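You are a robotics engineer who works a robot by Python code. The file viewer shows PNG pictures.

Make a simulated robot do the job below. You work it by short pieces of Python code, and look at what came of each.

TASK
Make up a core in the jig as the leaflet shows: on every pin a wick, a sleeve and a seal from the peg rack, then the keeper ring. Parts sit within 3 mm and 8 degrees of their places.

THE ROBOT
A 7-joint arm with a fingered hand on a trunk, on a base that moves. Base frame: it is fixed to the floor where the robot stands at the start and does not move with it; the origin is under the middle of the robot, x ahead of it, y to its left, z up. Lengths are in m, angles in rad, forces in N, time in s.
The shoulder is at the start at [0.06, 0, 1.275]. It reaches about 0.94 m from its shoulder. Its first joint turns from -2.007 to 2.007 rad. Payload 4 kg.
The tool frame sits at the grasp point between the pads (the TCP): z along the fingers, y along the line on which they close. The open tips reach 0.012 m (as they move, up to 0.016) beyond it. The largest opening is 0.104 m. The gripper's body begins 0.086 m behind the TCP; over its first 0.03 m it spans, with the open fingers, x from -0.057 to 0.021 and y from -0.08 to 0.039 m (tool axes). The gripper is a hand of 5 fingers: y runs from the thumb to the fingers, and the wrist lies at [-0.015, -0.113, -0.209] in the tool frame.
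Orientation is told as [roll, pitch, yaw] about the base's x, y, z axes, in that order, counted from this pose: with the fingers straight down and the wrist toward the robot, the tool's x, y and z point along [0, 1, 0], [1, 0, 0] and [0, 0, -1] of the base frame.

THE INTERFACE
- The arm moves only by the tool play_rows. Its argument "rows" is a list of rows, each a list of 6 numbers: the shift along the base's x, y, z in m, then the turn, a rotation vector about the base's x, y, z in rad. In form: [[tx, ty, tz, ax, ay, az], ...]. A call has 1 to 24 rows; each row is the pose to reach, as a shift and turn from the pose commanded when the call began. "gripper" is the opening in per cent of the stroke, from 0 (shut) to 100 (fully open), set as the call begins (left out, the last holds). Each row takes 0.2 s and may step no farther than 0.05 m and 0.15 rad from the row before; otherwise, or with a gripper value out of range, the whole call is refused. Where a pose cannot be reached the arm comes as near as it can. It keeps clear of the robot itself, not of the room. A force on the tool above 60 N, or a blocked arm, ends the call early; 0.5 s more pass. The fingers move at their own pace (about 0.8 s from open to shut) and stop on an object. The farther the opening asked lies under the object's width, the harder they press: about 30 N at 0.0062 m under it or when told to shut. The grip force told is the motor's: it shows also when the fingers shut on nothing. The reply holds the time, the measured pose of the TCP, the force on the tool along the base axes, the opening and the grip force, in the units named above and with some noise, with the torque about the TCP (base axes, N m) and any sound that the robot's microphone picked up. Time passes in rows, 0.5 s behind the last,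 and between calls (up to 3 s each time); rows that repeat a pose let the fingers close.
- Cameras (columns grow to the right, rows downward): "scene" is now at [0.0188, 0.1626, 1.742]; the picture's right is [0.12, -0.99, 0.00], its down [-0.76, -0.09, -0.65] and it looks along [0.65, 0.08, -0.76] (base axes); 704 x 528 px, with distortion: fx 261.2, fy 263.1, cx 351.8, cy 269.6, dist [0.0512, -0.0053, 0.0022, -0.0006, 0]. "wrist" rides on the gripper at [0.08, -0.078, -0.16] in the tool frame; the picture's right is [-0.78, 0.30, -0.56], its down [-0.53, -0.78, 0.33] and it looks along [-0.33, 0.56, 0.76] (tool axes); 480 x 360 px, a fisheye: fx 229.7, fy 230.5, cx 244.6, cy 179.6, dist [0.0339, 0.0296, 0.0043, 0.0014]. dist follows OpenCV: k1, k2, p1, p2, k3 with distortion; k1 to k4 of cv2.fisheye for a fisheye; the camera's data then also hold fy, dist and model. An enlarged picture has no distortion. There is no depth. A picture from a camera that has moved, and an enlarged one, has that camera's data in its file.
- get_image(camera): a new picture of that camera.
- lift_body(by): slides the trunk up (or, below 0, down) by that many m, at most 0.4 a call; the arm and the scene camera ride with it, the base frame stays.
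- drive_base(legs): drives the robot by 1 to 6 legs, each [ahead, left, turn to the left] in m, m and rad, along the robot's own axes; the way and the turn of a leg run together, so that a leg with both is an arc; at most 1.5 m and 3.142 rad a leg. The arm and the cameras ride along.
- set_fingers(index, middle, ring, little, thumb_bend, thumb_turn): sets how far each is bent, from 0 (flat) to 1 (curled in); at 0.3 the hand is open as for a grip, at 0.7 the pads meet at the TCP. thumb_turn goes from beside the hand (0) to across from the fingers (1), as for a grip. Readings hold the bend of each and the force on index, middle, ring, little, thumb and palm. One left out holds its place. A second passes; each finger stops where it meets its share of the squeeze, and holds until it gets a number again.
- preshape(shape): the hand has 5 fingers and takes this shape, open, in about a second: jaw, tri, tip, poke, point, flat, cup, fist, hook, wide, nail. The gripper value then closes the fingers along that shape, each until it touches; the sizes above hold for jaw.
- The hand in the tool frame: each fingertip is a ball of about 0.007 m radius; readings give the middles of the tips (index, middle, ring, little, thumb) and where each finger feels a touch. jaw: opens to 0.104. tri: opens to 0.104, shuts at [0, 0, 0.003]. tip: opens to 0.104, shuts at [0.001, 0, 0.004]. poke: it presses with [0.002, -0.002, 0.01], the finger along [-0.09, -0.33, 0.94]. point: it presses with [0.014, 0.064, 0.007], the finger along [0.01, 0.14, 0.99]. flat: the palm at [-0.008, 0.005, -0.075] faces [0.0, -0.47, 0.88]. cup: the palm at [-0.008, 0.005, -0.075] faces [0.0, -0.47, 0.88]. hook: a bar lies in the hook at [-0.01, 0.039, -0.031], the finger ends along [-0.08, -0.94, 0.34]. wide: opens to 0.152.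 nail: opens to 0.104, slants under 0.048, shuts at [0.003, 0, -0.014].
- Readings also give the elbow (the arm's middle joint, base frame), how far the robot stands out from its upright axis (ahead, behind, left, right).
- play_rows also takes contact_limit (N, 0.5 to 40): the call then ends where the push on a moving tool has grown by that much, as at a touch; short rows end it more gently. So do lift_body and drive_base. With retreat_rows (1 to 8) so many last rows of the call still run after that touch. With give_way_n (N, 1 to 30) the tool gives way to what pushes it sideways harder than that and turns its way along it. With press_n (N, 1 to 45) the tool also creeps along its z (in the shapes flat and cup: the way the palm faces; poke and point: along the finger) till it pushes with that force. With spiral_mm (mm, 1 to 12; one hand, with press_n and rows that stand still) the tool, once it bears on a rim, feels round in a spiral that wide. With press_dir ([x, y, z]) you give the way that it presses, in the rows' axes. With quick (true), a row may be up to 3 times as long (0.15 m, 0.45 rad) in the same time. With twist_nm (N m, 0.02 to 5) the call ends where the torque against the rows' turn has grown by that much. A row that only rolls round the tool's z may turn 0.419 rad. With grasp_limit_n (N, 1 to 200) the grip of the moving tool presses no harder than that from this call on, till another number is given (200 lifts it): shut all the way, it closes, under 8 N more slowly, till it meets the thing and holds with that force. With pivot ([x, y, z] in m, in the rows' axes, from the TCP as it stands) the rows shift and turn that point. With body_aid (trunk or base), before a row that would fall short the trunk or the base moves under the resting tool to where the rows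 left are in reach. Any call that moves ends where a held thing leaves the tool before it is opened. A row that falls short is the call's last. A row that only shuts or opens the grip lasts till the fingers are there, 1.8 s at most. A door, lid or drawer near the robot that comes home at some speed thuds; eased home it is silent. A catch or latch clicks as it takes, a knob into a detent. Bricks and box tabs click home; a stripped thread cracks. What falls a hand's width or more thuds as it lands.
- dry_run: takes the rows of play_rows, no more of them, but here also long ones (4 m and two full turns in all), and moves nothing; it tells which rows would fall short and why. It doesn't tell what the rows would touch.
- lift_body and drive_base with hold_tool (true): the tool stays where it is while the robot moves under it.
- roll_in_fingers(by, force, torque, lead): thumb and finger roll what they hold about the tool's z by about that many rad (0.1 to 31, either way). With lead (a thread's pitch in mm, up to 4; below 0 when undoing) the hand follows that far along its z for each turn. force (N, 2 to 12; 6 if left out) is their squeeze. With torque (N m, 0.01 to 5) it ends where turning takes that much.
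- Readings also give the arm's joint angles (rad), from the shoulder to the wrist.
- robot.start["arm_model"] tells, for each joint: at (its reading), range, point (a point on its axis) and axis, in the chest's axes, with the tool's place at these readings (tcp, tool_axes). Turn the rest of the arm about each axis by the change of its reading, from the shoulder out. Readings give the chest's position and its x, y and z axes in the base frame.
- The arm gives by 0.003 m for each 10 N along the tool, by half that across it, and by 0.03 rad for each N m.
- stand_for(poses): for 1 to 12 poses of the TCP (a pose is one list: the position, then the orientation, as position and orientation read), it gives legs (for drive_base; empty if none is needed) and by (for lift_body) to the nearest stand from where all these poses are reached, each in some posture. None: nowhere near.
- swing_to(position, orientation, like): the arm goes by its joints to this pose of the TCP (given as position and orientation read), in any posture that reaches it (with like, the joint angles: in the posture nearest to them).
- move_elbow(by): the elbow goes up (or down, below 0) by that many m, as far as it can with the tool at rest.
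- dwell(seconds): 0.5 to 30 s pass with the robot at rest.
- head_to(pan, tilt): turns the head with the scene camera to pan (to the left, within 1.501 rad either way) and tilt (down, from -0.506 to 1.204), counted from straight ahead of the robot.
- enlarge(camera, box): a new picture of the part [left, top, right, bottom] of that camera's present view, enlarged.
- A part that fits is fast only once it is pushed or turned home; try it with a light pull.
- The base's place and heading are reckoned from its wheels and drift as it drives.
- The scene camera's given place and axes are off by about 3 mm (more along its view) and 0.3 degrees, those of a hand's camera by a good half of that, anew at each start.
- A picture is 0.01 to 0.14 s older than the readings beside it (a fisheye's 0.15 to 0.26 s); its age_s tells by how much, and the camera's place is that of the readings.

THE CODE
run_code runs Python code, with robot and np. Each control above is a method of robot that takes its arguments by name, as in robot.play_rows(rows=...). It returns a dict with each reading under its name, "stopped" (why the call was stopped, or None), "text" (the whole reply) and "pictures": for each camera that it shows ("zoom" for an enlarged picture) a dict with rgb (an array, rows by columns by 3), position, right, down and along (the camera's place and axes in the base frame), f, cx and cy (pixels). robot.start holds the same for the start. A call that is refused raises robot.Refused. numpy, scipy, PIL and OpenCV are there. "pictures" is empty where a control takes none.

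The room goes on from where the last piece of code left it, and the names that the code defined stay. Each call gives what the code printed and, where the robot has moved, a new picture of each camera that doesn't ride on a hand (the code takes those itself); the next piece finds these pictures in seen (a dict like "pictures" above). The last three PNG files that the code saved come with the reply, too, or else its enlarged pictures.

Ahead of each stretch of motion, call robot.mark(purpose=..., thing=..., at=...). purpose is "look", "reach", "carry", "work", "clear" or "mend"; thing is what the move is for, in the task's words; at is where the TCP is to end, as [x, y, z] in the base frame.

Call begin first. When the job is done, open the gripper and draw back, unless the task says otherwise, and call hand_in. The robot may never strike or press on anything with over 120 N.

Request:
begin()

```text
The code runs in /workdir/runs/start0.
time_s: 0.0
position: [0.4753, -0.0464, 1.1034]
orientation: [0.0, 0.001, 0.0]
ft_force: [-0.5, -0.2, 1.0]
torque: [0.01, -0.03, -0.03]
opening: 0.1036
finger_force: 0.0
shape: jaw
bend: [0.3, 0.3, 0.3, 0.3, 0.3, 0.97]
finger forces: [0.0, 0.1, 0.1, 0.0, 0.0, 0.0]
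fingertips: [[0.0055, 0.058, 0.0028], [-0.0105, 0.0593, 0.0044], [-0.0277, 0.0595, 0.0002], [-0.0431, 0.0569, -0.0194], [0.0001, -0.0588, 0.0025]]
joint angles: [0.3, 0.333, 0.106, 2.225, -1.065, -0.105, 0.881]
elbow: [0.1694, -0.034, 1.6068]
trunk travel left (down, up): [-0.855, 0.135]
robot x, y, heading: [-0.0011, 0.0025, -0.001]
stands out: [0.551, 0.276, 0.276, 0.276]
chest position: [0.0009, 0.0006, 1.2734]
chest axes: [[1.0, 0.0, -0.0011], [0.0, 1.0, -0.0004], [0.0011, 0.0004, 1.0]]
head pan, tilt: [0.117, 0.862]
at 0 s; pictures: scene
```

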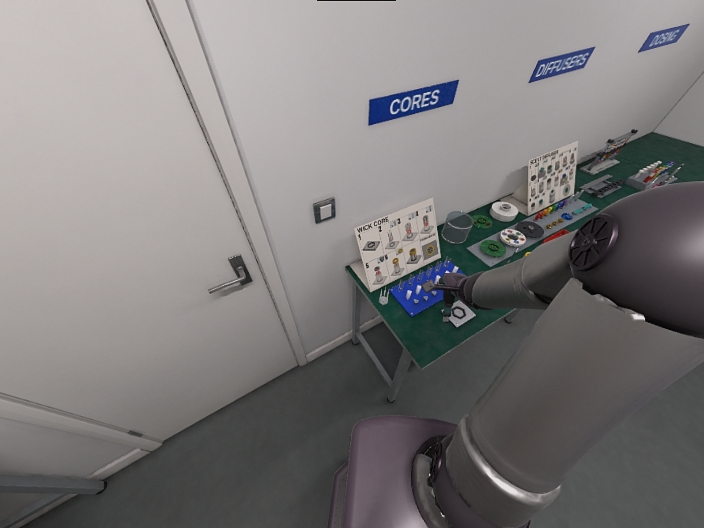

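```python
import cv2, json
from PIL import Image
print({k:v for k,v in robot.start.items() if k not in ('pictures','text')})
print({k:(v if k!='rgb' else v.shape) for k,v in robot.start['pictures']['scene'].items()})
r=robot.enlarge(camera='scene',box=[345,190,455,295]); Image.fromarray(r['pictures']['zoom']['rgb']).save('a.png')
print({k:(v if k!='rgb' else v.shape) for k,v in r['pictures']['zoom'].items()})
r=robot.enlarge(camera='scene',box=[370,245,490,335]); Image.fromarray(r['pictures']['zoom']['rgb']).save('b.png')
r=robot.get_image(camera='wrist'); Image.fromarray(r['pictures']['wrist']['rgb']).save('c.png')
print({k:(v if k!='rgb' else v.shape) for k,v in r['pictures']['wrist'].items()})
```

```text
{'stopped': None, 'time_s': 0.0, 'position': [0.4753, -0.0464, 1.1034], 'orientation': [0.0, 0.001, 0.0], 'ft_force': [-0.5, -0.2, 1.0], 'torque': [0.01, -0.03, -0.03], 'opening': 0.1036, 'finger_force': 0.0, 'shape': 'jaw', 'bend': [0.3, 0.3, 0.3, 0.3, 0.3, 0.97], 'finger forces': [0.0, 0.1, 0.1, 0.0, 0.0, 0.0], 'fingertips': [[0.0055, 0.058, 0.0028], [-0.0105, 0.0593, 0.0044], [-0.0277, 0.0595, 0.0002], [-0.0431, 0.0569, -0.0194], [0.0001, -0.0588, 0.0025]], 'joint angles': [0.3, 0.333, 0.106, 2.225, -1.065, -0.105, 0.881], 'elbow': [0.1694, -0.034, 1.6068], 'trunk travel left (down, up)': [-0.855, 0.135], 'robot x, y, heading': [-0.0011, 0.0025, -0.001], 'stands out': [0.551, 0.276, 0.276, 0.276], 'chest position': [0.0009, 0.0006, 1.2734], 'chest axes': [[1.0, 0.0, -0.0011], [0.0, 1.0, -0.0004], [0.0011, 0.0004, 1.0]], 'head pan, tilt': [0.117, 0.862], 'arm_model': {'at': [0.30002, 0.33388, 0.10612, 2.22599, -1.06413, -0.10472, 0.88087], 'range': [[-1.95477, 1.95477], [-0.31416, 2.70526], [-2.56563, 2.56563], [0.03491, 2.6529], [-2.86234, 2.86234], [-2.00713, 2.00713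], [-3.00197, 3.00197]], 'point': [[0.0588, -0.0005, -0.0998], [0.0586, -0.0005, 0.0002], [0.0914, -0.0107, 0.0994], [0.1678, -0.0345, 0.331], [0.2291, -0.0436, 0.2376], [0.3592, -0.0627, 0.0393], [0.4014, -0.0627, -0.0166]], 'axis': [[0.0011, 0.0004, -1.0], [0.2955, 0.9554, 0.0007], [0.312, -0.0972, 0.9451], [0.1981, 0.9795, 0.0353], [0.5467, -0.0805, -0.8335], [-0.6152, 0.6367, -0.465], [0.6031, 0.0002, -0.7977]], 'slides': [False, False, False, False, False, False, False], 'tcp': [0.473, -0.0477, -0.1698], 'tool_axes': [[0.0001, 1.0, 0.0003], [1.0, -0.0001, 0.0016], [0.0016, 0.0003, -1.0]]}}
{'position': array([0.0188, 0.1626, 1.742 ]), 'right': array([ 1.170e-01, -9.931e-01,  3.000e-04]), 'down': array([-0.755 , -0.0892, -0.6497]), 'along': array([ 0.6452,  0.0758, -0.7602]), 'f': 261.2, 'cx': 351.8, 'cy': 269.6, 'fy': 263.1, 'dist': array([ 0.0512, -0.0053,  0.0022, -0.0006,  0.    ]), 'model': 'radial', 'age_s': 0.043, 'rgb': (528, 704, 3)}
{'position': array([0.0188, 0.1626, 1.742 ]), 'right': array([ 1.170e-01, -9.931e-01,  3.000e-04]), 'down': array([-0.755 , -0.0892, -0.6497]), 'along': array([ 0.6452,  0.0758, -0.7602]), 'f': 1317.3, 'cx': 110.7, 'cy': 397.6, 'age_s': 0.043, 'rgb': (525, 704, 3)}
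{'position': array([0.398 , 0.0348, 1.2635]), 'right': array([ 0.296 , -0.7767,  0.5559]), 'down': array([-0.7779, -0.5337, -0.3316]), 'along': array([ 0.5543, -0.3343, -0.7622]), 'f': 229.7, 'cx': 244.6, 'cy': 179.6, 'fy': 230.5, 'dist': array([0.0339, 0.0296, 0.0043, 0.0014]), 'model': 'fisheye', 'age_s': 0.241, 'rgb': (360, 480, 3)}
at 0 s; pictures: a.png, b.png, c.png
```

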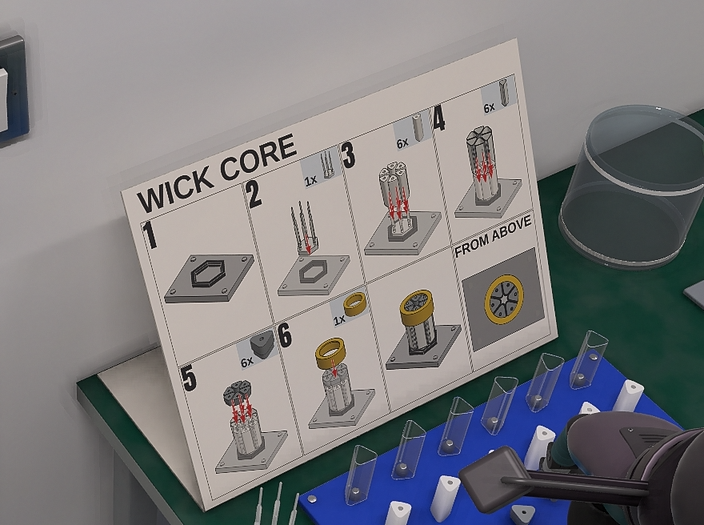

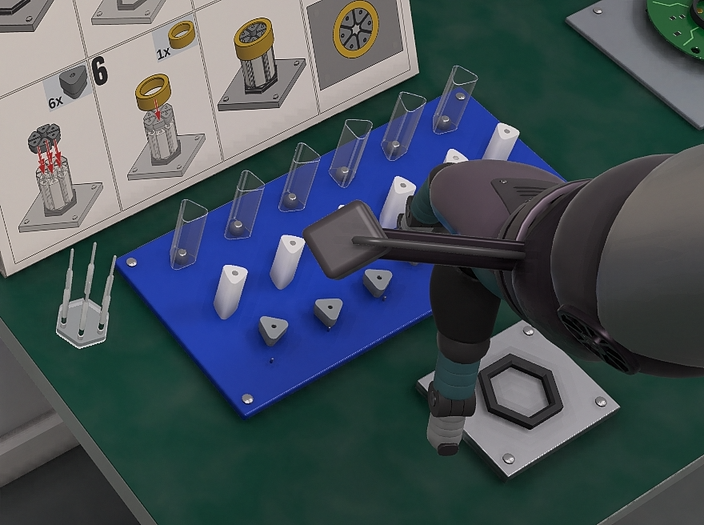

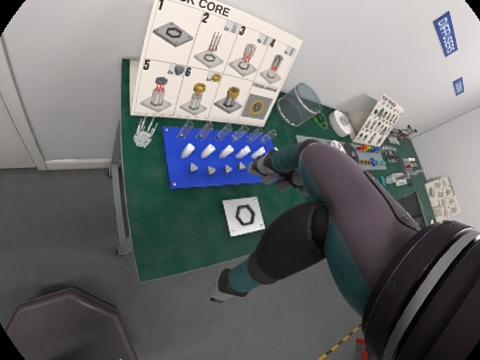

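```python
def zoom(cam,box,fn=None,scale=None):
    r=robot.enlarge(camera=cam,box=[int(b) for b in box]); p=r['pictures']['zoom']
    if fn: 
        im=Image.fromarray(p['rgb'])
        if scale: im=im.resize((int(im.width*scale),int(im.height*scale)),Image.LANCZOS)
        im.save(fn)
    return p
zoom('scene',[360,205,415,260],'a.png',1.6)
zoom('scene',[395,200,445,250],'b.png',1.6)
zoom('scene',[360,245,420,295],'c.png',1.6)
```

```text
at 0 s; pictures: a.png, b.png, c.png
```

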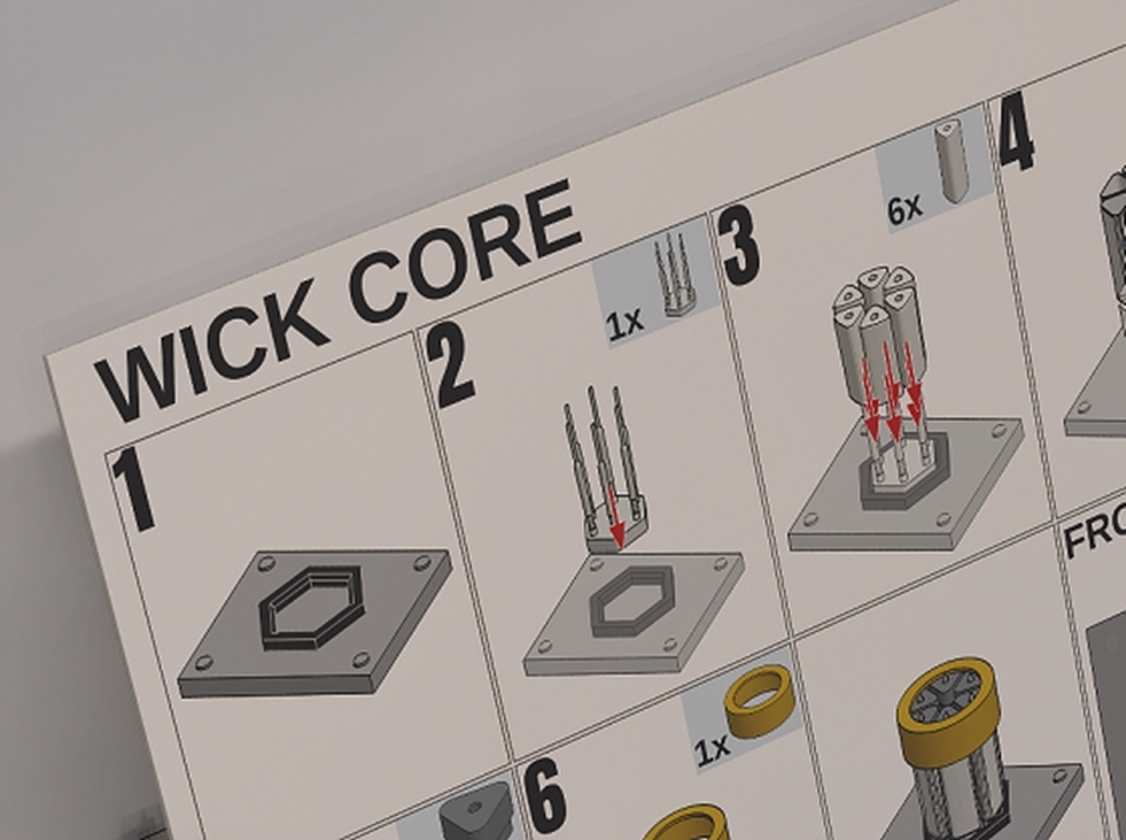

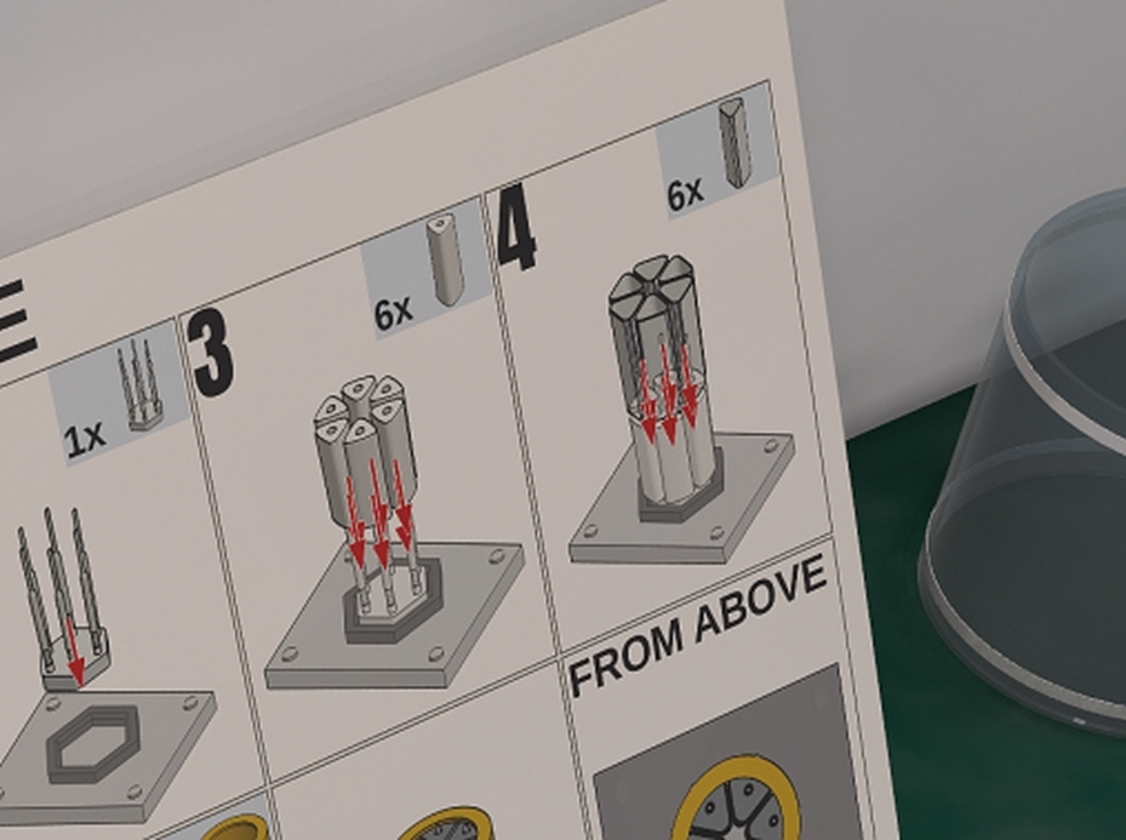

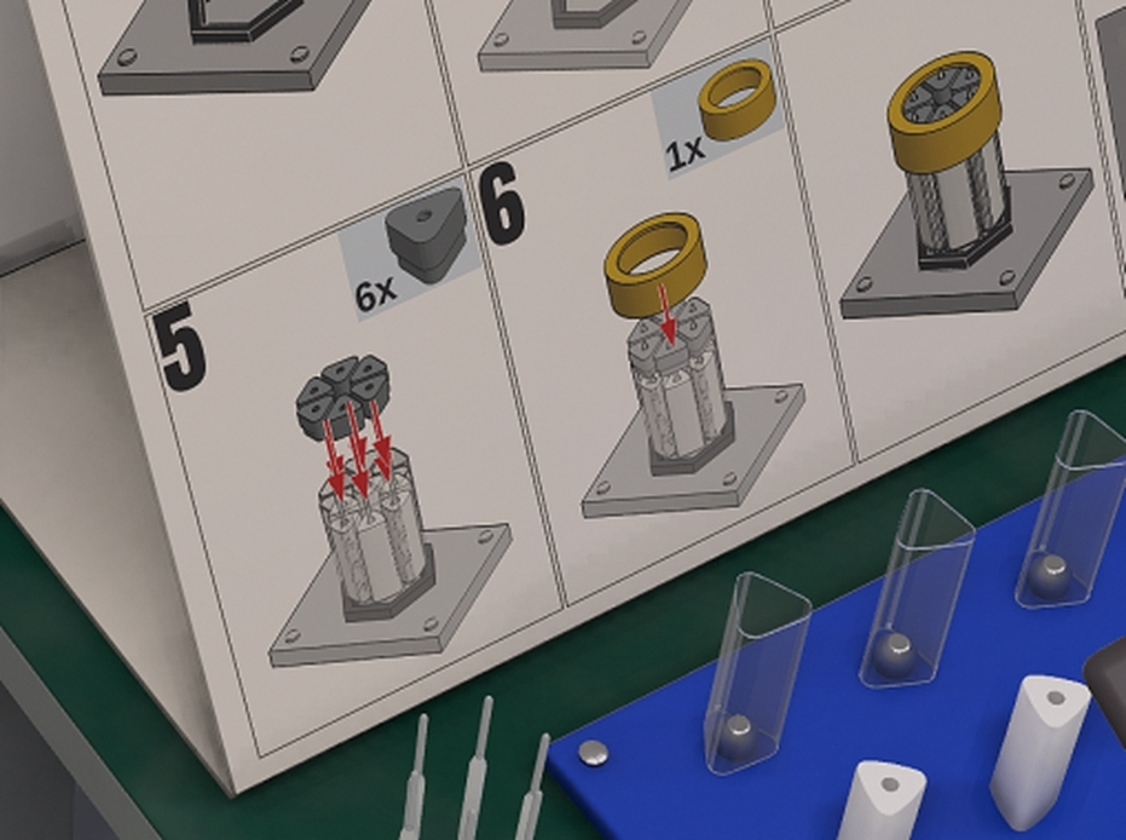

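```python
zoom('scene',[370,275,420,320],'a.png',1.6)
zoom('wrist',[120,100,300,250],'b.png',2)
zoom('wrist',[120,0,310,135],'c.png',2)
```

```text
at 0 s; pictures: a.png, b.png, c.png
```

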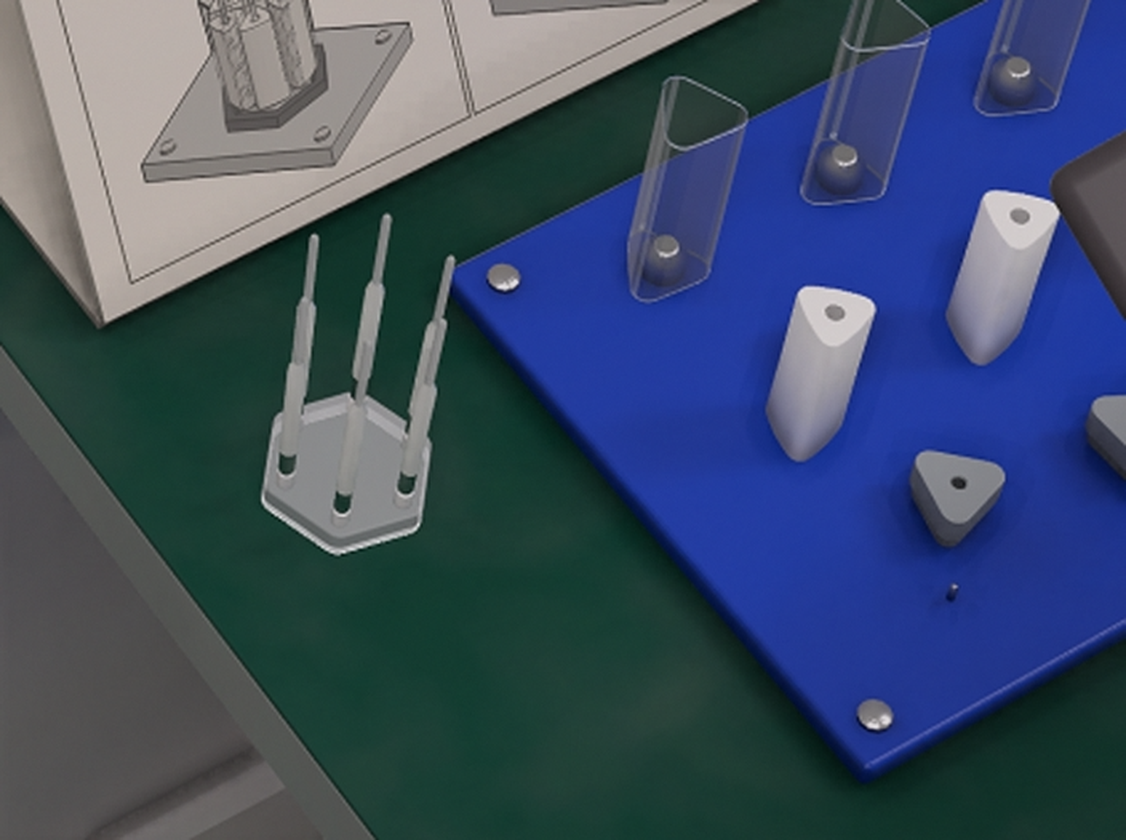

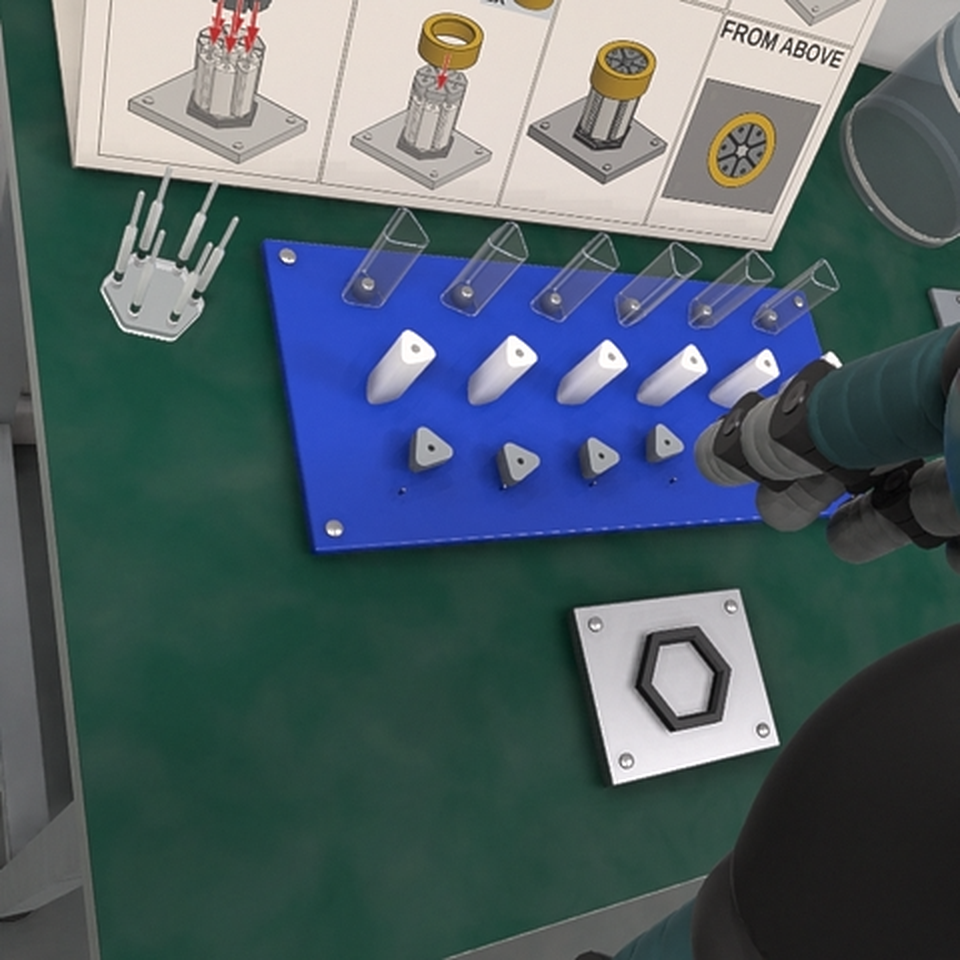

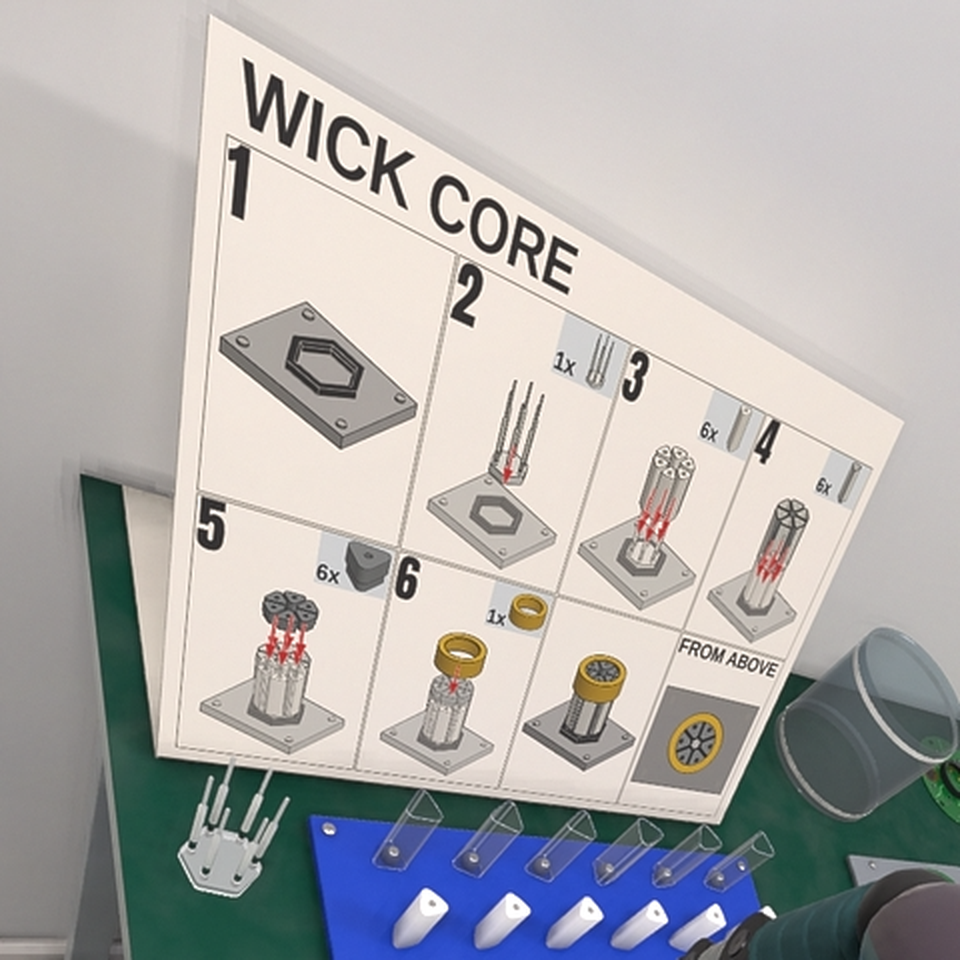

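```python
def ray(p,u,v):
    m=p.get('model')
    if m=='radial':
        K=np.array([[p['f'],0,p['cx']],[0,p['fy'],p['cy']],[0,0,1]])
        x,y=cv2.undistortPoints(np.array([[[u,v]]],float),K,np.array(p['dist'],float))[0,0]
    elif m=='fisheye':
        K=np.array([[p['f'],0,p['cx']],[0,p['fy'],p['cy']],[0,0,1]])
        x,y=cv2.fisheye.undistortPoints(np.array([[[u,v]]],float),K,np.array(p['dist'],float))[0,0]
    else:
        x=(u-p['cx'])/p['f']; y=(v-p['cy'])/p.get('fy',p['f'])
    d=np.array(p['along'])+x*np.array(p['right'])+y*np.array(p['down'])
    return np.array(p['position']),d/np.linalg.norm(d)
def proj(p,X):
    X=np.atleast_2d(np.array(X,float))-np.array(p['position'])
    c=np.stack([X@p['right'],X@p['down'],X@p['along']],1)
    m=p.get('model')
    K=np.array([[p['f'],0,p['cx']],[0,p.get('fy',p['f']),p['cy']],[0,0,1]])
    if m=='radial':
        return cv2.projectPoints(c,np.zeros(3),np.zeros(3),K,np.array(p['dist'],float))[0][:,0]
    if m=='fisheye':
        return cv2.fisheye.projectPoints(c[None],np.zeros(3),np.zeros(3),K,np.array(p['dist'],float))[0][0]
    return np.stack([c[:,0]/c[:,2]*K[0,0]+K[0,2],c[:,1]/c[:,2]*K[1,1]+K[1,2]],1)
def onz(p,u,v,z):
    o,d=ray(p,u,v); return o+d*(z-o[2])/d[2]
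def tri(rays):
    A=np.zeros((3,3));b=np.zeros(3)
    for o,d in rays:
        M=np.eye(3)-np.outer(d,d);A+=M;b+=M@o
    X=np.linalg.solve(A,b)
    return X,[float(np.linalg.norm(np.cross(X-o,d))) for o,d in rays]
np.set_printoptions(precision=4,suppress=True,linewidth=160)
S0=zoom('scene',[370,245,490,335]); W0=zoom('wrist',[120,100,300,250])
print({k:(v if k!='rgb' else v.shape) for k,v in W0.items()})
pairs={'blue BL':((132,262),(288,256)),'blue FL':((248,398),(334,527)),'jig FL':((508,459),(626,761)),'jig FR':((601,401),(763,730)),'jig BR':((528,331),(731,606)),
'wick1 top':((234,274),(416,348)),'wick2 top':((293,243),(519,353)),'seal1':((273,326),(431,448)),'seal2':((329,306),(521,461)),'seal3':((378,277),(599,455)),'peg1':((182,252),(368,284))}
for k,(a,b) in pairs.items():
    X,e=tri([ray(S0,*a),ray(W0,b[0]/2,b[1]/2)]); print(k,X,np.round(e,4))
```

```text
{'position': array([0.398 , 0.0348, 1.2635]), 'right': array([ 0.296 , -0.7767,  0.5559]), 'down': array([-0.7779, -0.5337, -0.3316]), 'along': array([ 0.5543, -0.3343, -0.7622]), 'f': 550.7, 'cx': 339.5, 'cy': 253.1, 'age_s': 0.241, 'rgb': (480, 480, 3)}
blue BL [0.7194 0.0668 0.8068] [0.0016 0.0016]
blue FL [ 0.6234 -0.0184  0.7856] [0.0022 0.0022]
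jig FL [ 0.6025 -0.2039  0.7715] [0.0002 0.0002]
jig FR [ 0.6579 -0.2769  0.7737] [0.0007 0.0007]
jig BR [ 0.7202 -0.237   0.7654] [0.0013 0.0013]
wick1 top [ 0.6892 -0.0015  0.8453] [0.0023 0.0023]
wick2 top [ 0.6719 -0.0307  0.9087] [0.0015 0.0015]
seal1 [ 0.6828 -0.0376  0.7928] [0.0019 0.0019]
seal2 [ 0.7289 -0.0887  0.7591] [0.0011 0.0011]
seal3 [ 0.8124 -0.1497  0.6906] [0.0004 0.0004]
peg1 [0.7258 0.0308 0.8161] [0.0014 0.0014]
at 0 s; pictures: 011_zoom.png, 012_zoom.png
```

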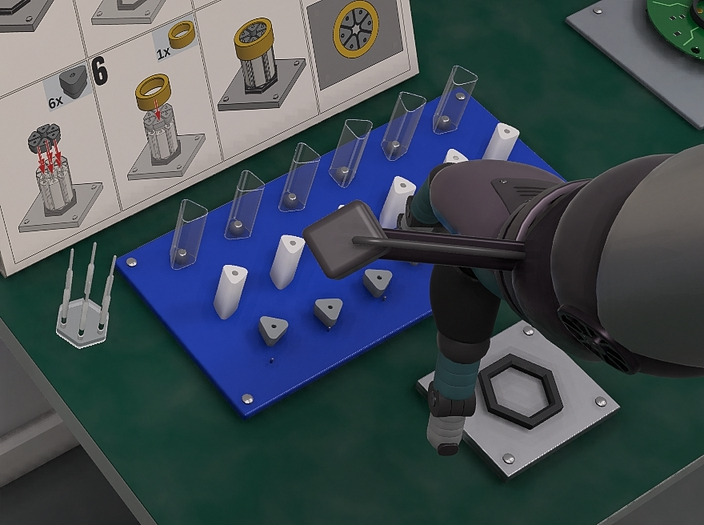

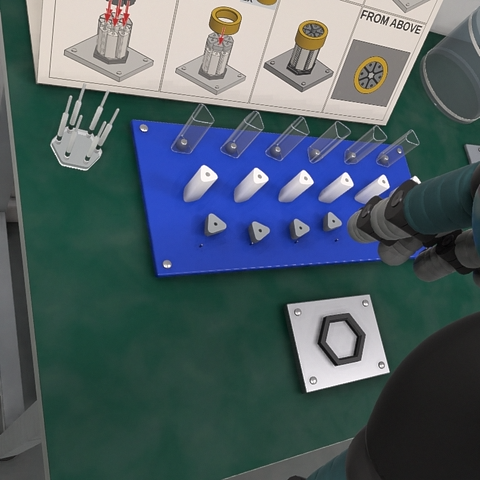

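```python
sc=robot.get_image(camera='scene')['pictures']['scene']
for z in (0.76,0.80):
  print('z',z)
  for k,uv in {'table FL':(420,367),'table BL':(346,266),'front edge':(520,309),'front edge2':(480,332)}.items(): print(k,onz(sc,*uv,z))
  for k,(a,b) in pairs.items(): print(k,onz(S0,*a,z+0.01),onz(W0,b[0]/2,b[1]/2,z+0.01))
  print('base',onz(S0,82,325,z),onz(W0,152/2,297/2,z))
print('leg floor',onz(sc,390,402,0),onz(sc,355,343,0))
zoom('wrist',[175,135,235,185],'a.png',2)
zoom('scene',[415,235,445,265],'b.png',1.5)
zoom('wrist',[125,110,170,155],'c.png',2)
```

```text
z 0.76
table FL [ 0.4119 -0.0474  0.76  ]
table BL [0.8722 0.2921 0.76  ]
front edge [ 0.7184 -0.4855  0.76  ]
front edge2 [ 0.5853 -0.2958  0.76  ]
blue BL [0.7449 0.0628 0.77  ] [0.7473 0.0698 0.77  ]
blue FL [ 0.632  -0.0233  0.77  ] [ 0.632  -0.0181  0.77  ]
jig FL [ 0.6033 -0.2043  0.77  ] [ 0.6033 -0.2049  0.77  ]
jig FR [ 0.6595 -0.2781  0.77  ] [ 0.6606 -0.2799  0.77  ]
jig BR [ 0.7154 -0.2343  0.77  ] [ 0.7187 -0.2354  0.77  ]
wick1 top [ 0.7426 -0.0159  0.77  ] [ 0.7448 -0.0072  0.77  ]
wick2 top [ 0.7783 -0.0627  0.77  ] [ 0.7817 -0.0564  0.77  ]
seal1 [ 0.6975 -0.0439  0.77  ] [ 0.698  -0.0396  0.77  ]
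seal2 [ 0.7209 -0.087   0.77  ] [ 0.722  -0.0849  0.77  ]
seal3 [ 0.7528 -0.1264  0.77  ] [ 0.7547 -0.1239  0.77  ]
peg1 [0.7592 0.0241 0.77  ] [0.7614 0.0306 0.77  ]
base [0.6883 0.0986 0.76  ] [0.6903 0.1072 0.76  ]
z 0.8
table FL [ 0.3959 -0.0388  0.8   ]
table BL [0.8374 0.2868 0.8   ]
front edge [ 0.6899 -0.4591  0.8   ]
front edge2 [ 0.5622 -0.2771  0.8   ]
blue BL [0.715  0.0669 0.81  ] [0.719  0.0669 0.81  ]
blue FL [ 0.6068 -0.0156  0.81  ] [ 0.613  -0.0138  0.81  ]
jig FL [ 0.5793 -0.1892  0.81  ] [ 0.5866 -0.1854  0.81  ]
jig FR [ 0.6332 -0.2599  0.81  ] [ 0.6393 -0.2544  0.81  ]
jig BR [ 0.6868 -0.218   0.81  ] [ 0.6927 -0.2135  0.81  ]
wick1 top [ 0.7129 -0.0085  0.81  ] [ 0.7166 -0.0038  0.81  ]
wick2 top [ 0.7471 -0.0535  0.81  ] [ 0.7506 -0.049   0.81  ]
seal1 [ 0.6696 -0.0354  0.81  ] [ 0.6737 -0.0336  0.81  ]
seal2 [ 0.692  -0.0768  0.81  ] [ 0.6957 -0.0752  0.81  ]
seal3 [ 0.7226 -0.1145  0.81  ] [ 0.7258 -0.111   0.81  ]
peg1 [0.7288 0.0298 0.81  ] [0.732  0.0309 0.81  ]
base [0.6611 0.1012 0.8   ] [0.6671 0.1014 0.8   ]
leg floor [ 0.483  -0.0171  0.    ] [0.8287 0.2347 0.    ]
at 0 s; pictures: a.png, b.png, c.png
```

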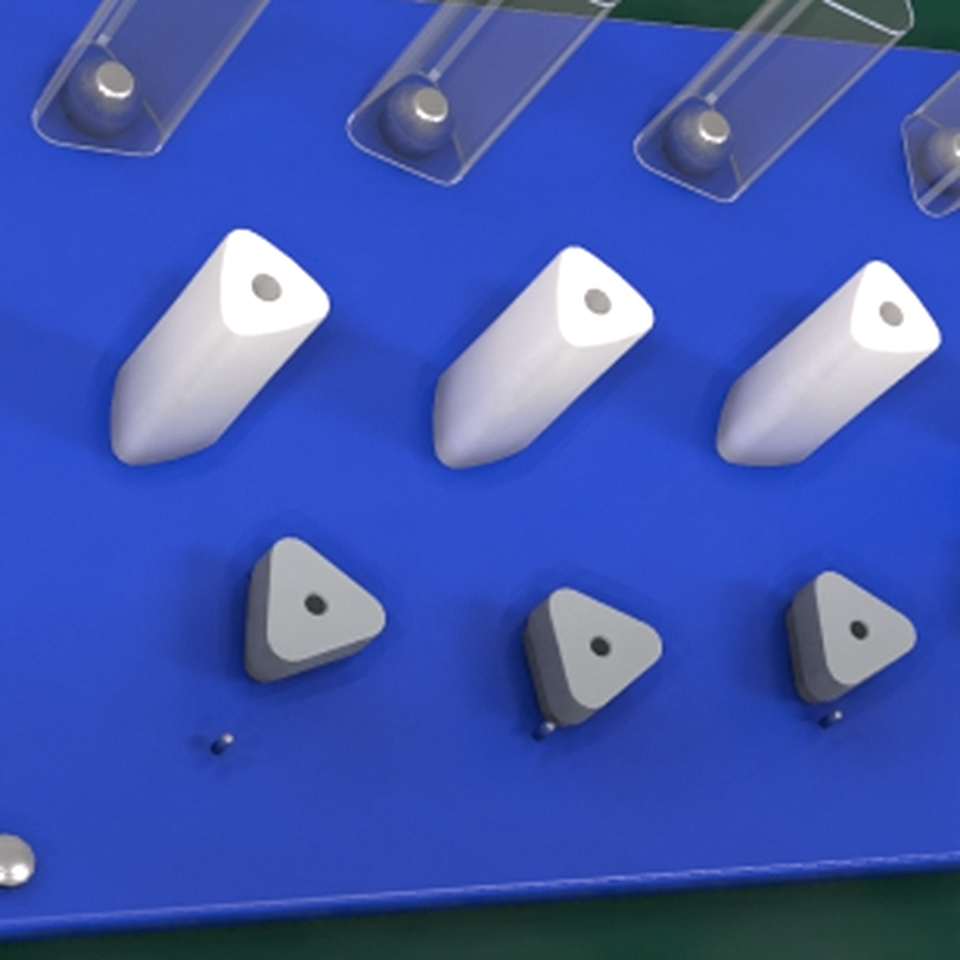

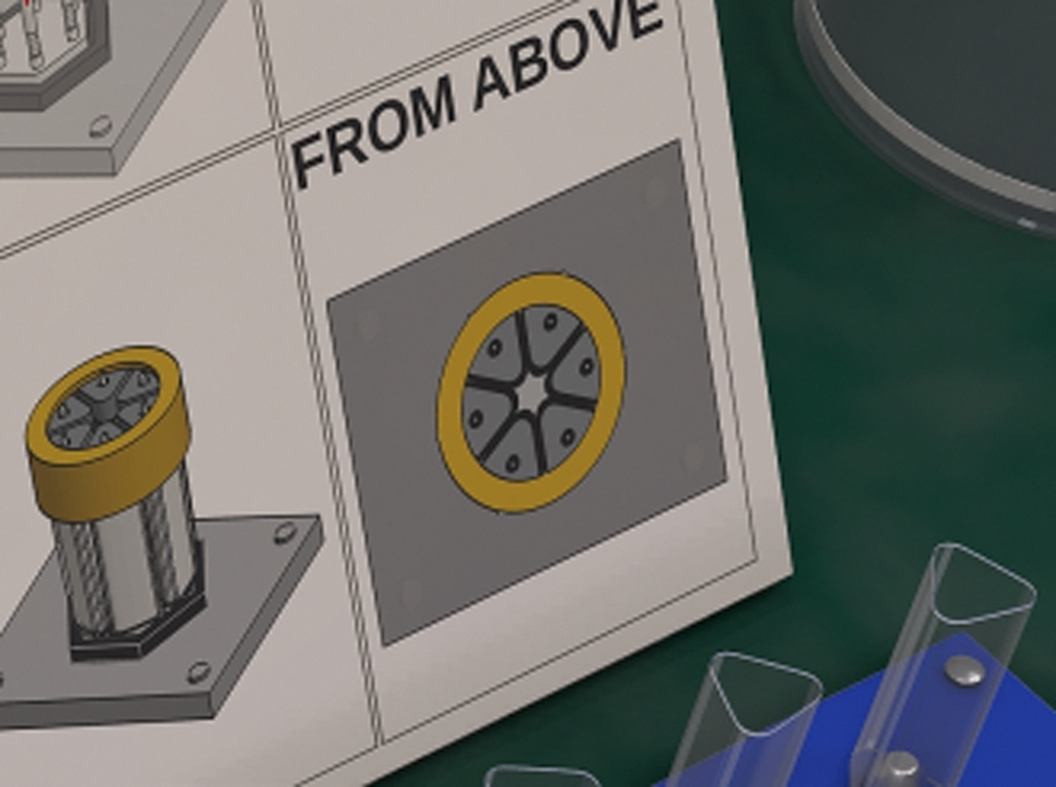

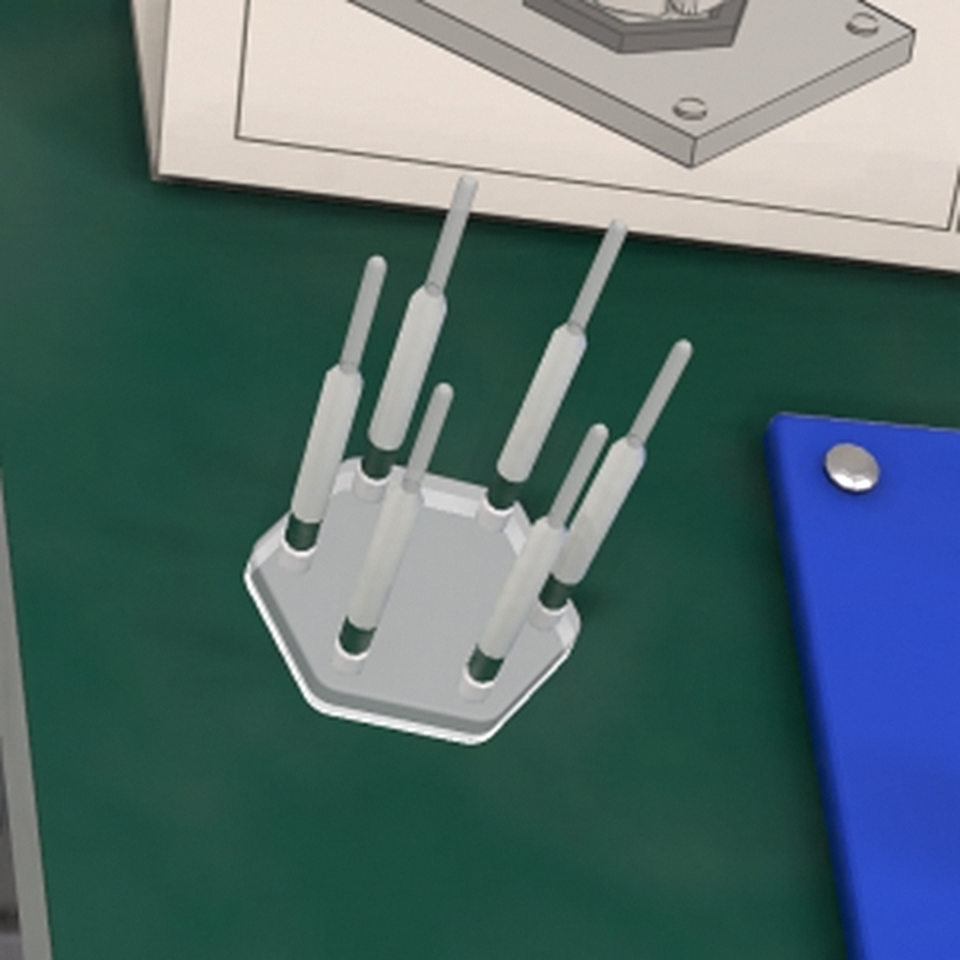

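```python
from scipy.spatial.transform import Rotation as Rot
from scipy.optimize import least_squares
AM=robot.start['arm_model']
q0=np.array(AM['at']); rng=np.array(AM['range']); PT=np.array(AM['point']); AX=np.array(AM['axis'])
def fk(q):
    R=np.eye(3); t=np.zeros(3); pts=[]
    for i in range(7):
        pts.append(R@PT[i]+t)
        Ri=Rot.from_rotvec(AX[i]/np.linalg.norm(AX[i])*(q[i]-q0[i])).as_matrix()
        t=t+R@(PT[i]-Ri@PT[i]); R=R@Ri
    return R@np.array(AM['tcp'])+t, R@np.array(AM['tool_axes']).T, pts
R0=np.array([[0,1,0],[1,0,0],[0,0,-1.]]).T
def Rtool(o): return Rot.from_euler('xyz',o).as_matrix()@R0
def ik(p,R,qi):
    def f(q):
        a,b,_=fk(q); m=(q-rng.mean(1))/(rng[:,1]-rng[:,0])
        return np.r_[(a-p)*10,Rot.from_matrix(b@R.T).as_rotvec(),0.004*(q-qi),0.004*m]
    s=least_squares(f,qi,bounds=(rng[:,0],rng[:,1])); return s.x,np.linalg.norm(s.fun[:6])
for p in ([0.48,-0.05,-0.3],[0.55,-0.05,-0.2],[0.7,0,-0.3],[0.5,-0.15,-0.15]):
  print(p)
  for sgn in (1,-1):
    q=q0.copy()
    for yaw in range(0,181,30):
        q,e=ik(np.array(p),Rtool([0,0,sgn*np.radians(yaw)]),q)
        print('  ',sgn*yaw,np.round(q,2),round(e,3),np.round(fk(q)[2][3],2))
        if e>0.02: break
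r=robot.dry_run(rows=[[0.03,0,-0.2,0,0,0],[0.03,0,-0.2,0,0,1.0],[0.03,0,-0.2,0,0,2.0],[0.03,0,-0.2,0,0,0],[0.03,0,-0.2,0,0,-1.0],[0.03,0,-0.2,0,0,-2.0]]); print(r)
```

```text
[0.48, -0.05, -0.3]
   0 [-0.03  0.79 -0.26  2.17 -0.5  -0.51  0.44] 0.0 [0.31 0.01 0.25]
   30 [ 0.09  0.83 -0.29  2.05 -1.24 -0.68  0.58] 0.0 [ 0.31 -0.02  0.24]
   60 [ 0.09  0.91 -0.37  1.86 -1.73 -0.93  0.59] 0.0 [ 0.33 -0.02  0.22]
   90 [ 0.06  0.99 -0.41  1.65 -2.07 -1.16  0.47] 0.0 [ 0.35 -0.02  0.19]
   120 [ 0.    1.06 -0.41  1.47 -2.34 -1.34  0.27] 0.0 [ 0.36 -0.    0.17]
   150 [-0.09  1.11 -0.42  1.37 -2.6  -1.43  0.01] 0.0 [0.37 0.03 0.16]
   180 [-0.2   1.11 -0.42  1.36 -2.84 -1.4  -0.28] 0.0 [0.37 0.06 0.16]
   0 [-0.03  0.79 -0.26  2.17 -0.5  -0.51  0.44] 0.0 [0.31 0.01 0.25]
   -30 [-0.44  0.86 -0.5   2.16  0.1  -0.33  0.61] 0.0 [0.3  0.11 0.23]
   -60 [-0.81  1.05 -0.81  2.04  0.4   0.11  1.02] 0.0 [0.27 0.22 0.17]
   -90 [-0.89  1.2  -0.95  1.85  0.45  0.61  1.47] 0.0 [0.27 0.25 0.13]
   -120 [-0.79  1.28 -0.98  1.64  0.5   1.03  1.85] 0.0 [0.29 0.24 0.1 ]
   -150 [-0.63  1.31 -0.96  1.46  0.59  1.36  2.21] 0.0 [0.33 0.2  0.09]
   -180 [-0.47  1.31 -0.92  1.36  0.73  1.56  2.58] 0.0 [0.36 0.15 0.09]
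[0.55, -0.05, -0.2]
   0 [ 0.26  0.56  0.11  1.98 -1.03 -0.06  0.86] 0.0 [ 0.24 -0.05  0.3 ]
   30 [ 0.16  0.62 -0.16  1.86 -1.84 -0.55  1.23] 0.0 [ 0.26 -0.03  0.28]
   60 [ 0.2   0.73 -0.18  1.65 -2.12 -0.93  1.05] 0.0 [ 0.29 -0.05  0.26]
   90 [ 0.2   0.85 -0.17  1.42 -2.36 -1.25  0.84] 0.0 [ 0.32 -0.05  0.23]
   120 [ 0.15  0.96 -0.17  1.2  -2.58 -1.52  0.58] 0.0 [ 0.34 -0.04  0.2 ]
   150 [ 0.07  1.03 -0.17  1.06 -2.81 -1.69  0.25] 0.0 [ 0.36 -0.02  0.18]
   180 [-0.16  1.08 -0.45  1.05 -2.86 -1.73 -0.25] 0.0 [0.36 0.05 0.17]
   0 [ 0.26  0.56  0.11  1.98 -1.03 -0.06  0.86] 0.0 [ 0.24 -0.05  0.3 ]
   -30 [-0.41  0.62 -0.52  1.97 -0.74  0.07  1.31] 0.0 [0.25 0.08 0.28]
   -60 [-0.55  0.72 -0.58  1.84 -0.52  0.46  1.63] 0.0 [0.25 0.12 0.26]
   -90 [-0.55  0.83 -0.59  1.63 -0.29  0.88  1.88] 0.0 [0.28 0.13 0.24]
   -120 [-0.47  0.95 -0.59  1.39 -0.08  1.25  2.14] 0.0 [0.31 0.13 0.2 ]
   -150 [-0.35  1.05 -0.59  1.18  0.14  1.56  2.46] 0.0 [0.34 0.1  0.17]
   -180 [-0.22  1.11 -0.58  1.05  0.37  1.75  2.84] 0.0 [0.36 0.07 0.16]
[0.7, 0, -0.3]
   0 [ 0.13  1.05  0.16  1.4  -0.99  0.1   0.87] 0.0 [ 0.36 -0.04  0.17]
   30 [-0.04  1.12 -0.28  1.28 -1.79 -0.57  1.48] 0.0 [0.37 0.01 0.15]
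   60 [ 0.03  1.24 -0.3   1.   -1.99 -0.98  1.28] 0.0 [ 0.39 -0.01  0.11]
   90 [ 0.07  1.44 -0.35  0.57 -2.14 -1.41  1.12] 0.0 [ 0.4  -0.03  0.05]
   120 [ 0.12  1.68 -0.43  0.03 -2.19 -1.75  0.93] 0.089 [ 0.4  -0.04 -0.04]
   0 [ 0.13  1.05  0.16  1.4  -0.99  0.1   0.87] 0.0 [ 0.36 -0.04  0.17]
   -30 [-0.21  1.07 -0.2   1.36 -0.82  0.3   1.43] 0.0 [0.36 0.06 0.17]
   -60 [-0.29  1.16 -0.24  1.16 -0.62  0.72  1.71] 0.0 [0.37 0.09 0.14]
   -90 [-0.27  1.32 -0.24  0.81 -0.43  1.19  1.97] 0.0 [0.38 0.09 0.09]
   -120 [-0.16  1.66 -0.17  0.09 -0.33  1.8   2.23] 0.0 [ 0.4   0.06 -0.03]
   -150 [-0.1   1.67 -0.08  0.03 -0.21  1.88  2.67] 0.163 [ 0.41  0.03 -0.03]
[0.5, -0.15, -0.15]
   0 [ 0.22  0.41 -0.28  2.02 -1.84 -0.39  1.53] 0.0 [ 0.2  -0.03  0.32]
   30 [ 0.34  0.51 -0.27  1.86 -2.03 -0.79  1.24] 0.0 [ 0.22 -0.06  0.31]
   60 [ 0.39  0.64 -0.25  1.65 -2.24 -1.14  0.99] 0.0 [ 0.25 -0.08  0.28]
   90 [ 0.38  0.76 -0.22  1.42 -2.45 -1.42  0.74] 0.0 [ 0.28 -0.09  0.25]
   120 [ 0.33  0.85 -0.19  1.25 -2.68 -1.64  0.44] 0.0 [ 0.31 -0.09  0.23]
   150 [ 0.18  0.9  -0.29  1.17 -2.86 -1.75  0.04] 0.0 [ 0.33 -0.05  0.22]
   180 [-0.14  0.97 -0.7   1.22 -2.86 -1.72 -0.53] 0.0 [0.34 0.04 0.2 ]
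   0 [ 0.22  0.41 -0.28  2.02 -1.84 -0.39  1.53] 0.0 [ 0.2  -0.03  0.32]
   -30 [ 0.37  0.37  0.08  2.07 -1.18  0.17  1.34] 0.0 [ 0.18 -0.05  0.33]
   -60 [ 0.16  0.42 -0.    1.99 -1.08  0.56  1.79] 0.0 [ 0.2  -0.02  0.32]
   -90 [ 0.06  0.53 -0.03  1.81 -0.82  0.93  2.04] 0.0 [ 0.23 -0.01  0.3 ]
   -120 [ 0.03  0.66 -0.08  1.59 -0.56  1.25  2.27] 0.0 [ 0.27 -0.01  0.28]
   -150 [ 0.06  0.78 -0.14  1.37 -0.3   1.51  2.53] 0.0 [ 0.3  -0.02  0.25]
   -180 [ 0.13  0.87 -0.19  1.22 -0.03  1.69  2.85] 0.0 [ 0.32 -0.03  0.23]
{'stopped': None, 'text': 'every row is in reach\nfingertips at the last pose, as now bent (base frame): [[0.485, -0.102, 0.902], [0.47, -0.096, 0.901], [0.454, -0.089, 0.905], [0.441, -0.081, 0.924], [0.529, 0.006, 0.902]]', 'every row is in reach': '', 'fingertips at the last pose, as now bent (base frame)': [[0.485, -0.102, 0.902], [0.47, -0.096, 0.901], [0.454, -0.089, 0.905], [0.441, -0.081, 0.924], [0.529, 0.006, 0.902]], 'pictures': {}}
at 0 s; pictures: scene
```

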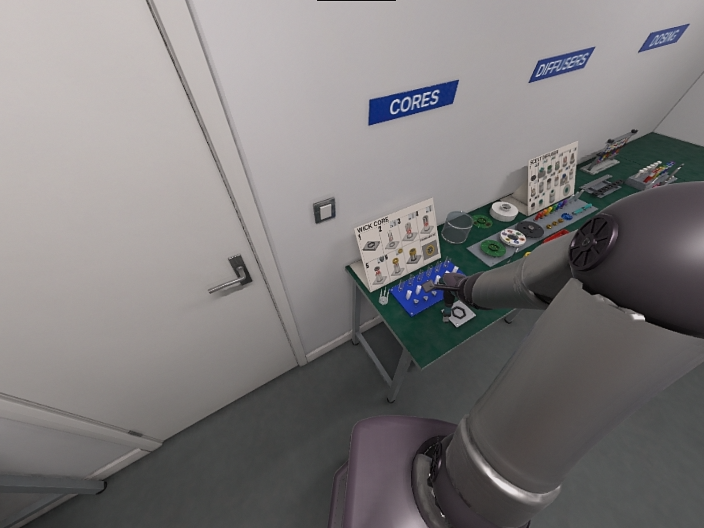

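```python
w=robot.get_image(camera='wrist')['pictures']['wrist']
for k,uv in {'line':(340,343),'line2':(357,328),'red':(362,348)}.items(): print(k,onz(w,*uv,0))
im=cv2.resize(w['rgb'],None,fx=2.5,fy=2.5,interpolation=cv2.INTER_CUBIC)
for c in ([0,0],[0.09,-0.26],[0.242,-0.478]):
    P=[[c[0]+0.3*np.cos(a),c[1]+0.3*np.sin(a),0] for a in np.linspace(0,6.28,60)]
    for u,v in proj(w,P): cv2.circle(im,(int(u*2.5),int(v*2.5)),2,(255,255,0),-1)
Image.fromarray(im).save('a.png')
im=cv2.resize(sc['rgb'],None,fx=1.5,fy=1.5,interpolation=cv2.INTER_CUBIC)
for c in ([0,0],[0.09,-0.26],[0.242,-0.478]):
    P=[[c[0]+0.3*np.cos(a),c[1]+0.3*np.sin(a),0] for a in np.linspace(0,6.28,60)]
    for u,v in proj(sc,P): cv2.circle(im,(int(u*1.5),int(v*1.5)),2,(255,255,0),-1)
Image.fromarray(im).save('b.png')
```

```text
line [ 0.4366 -1.9453  0.    ]
line2 [ 0.6111 -2.2068  0.    ]
red [ 0.4272 -2.3725  0.    ]
at 0 s; pictures: a.png, b.png
```

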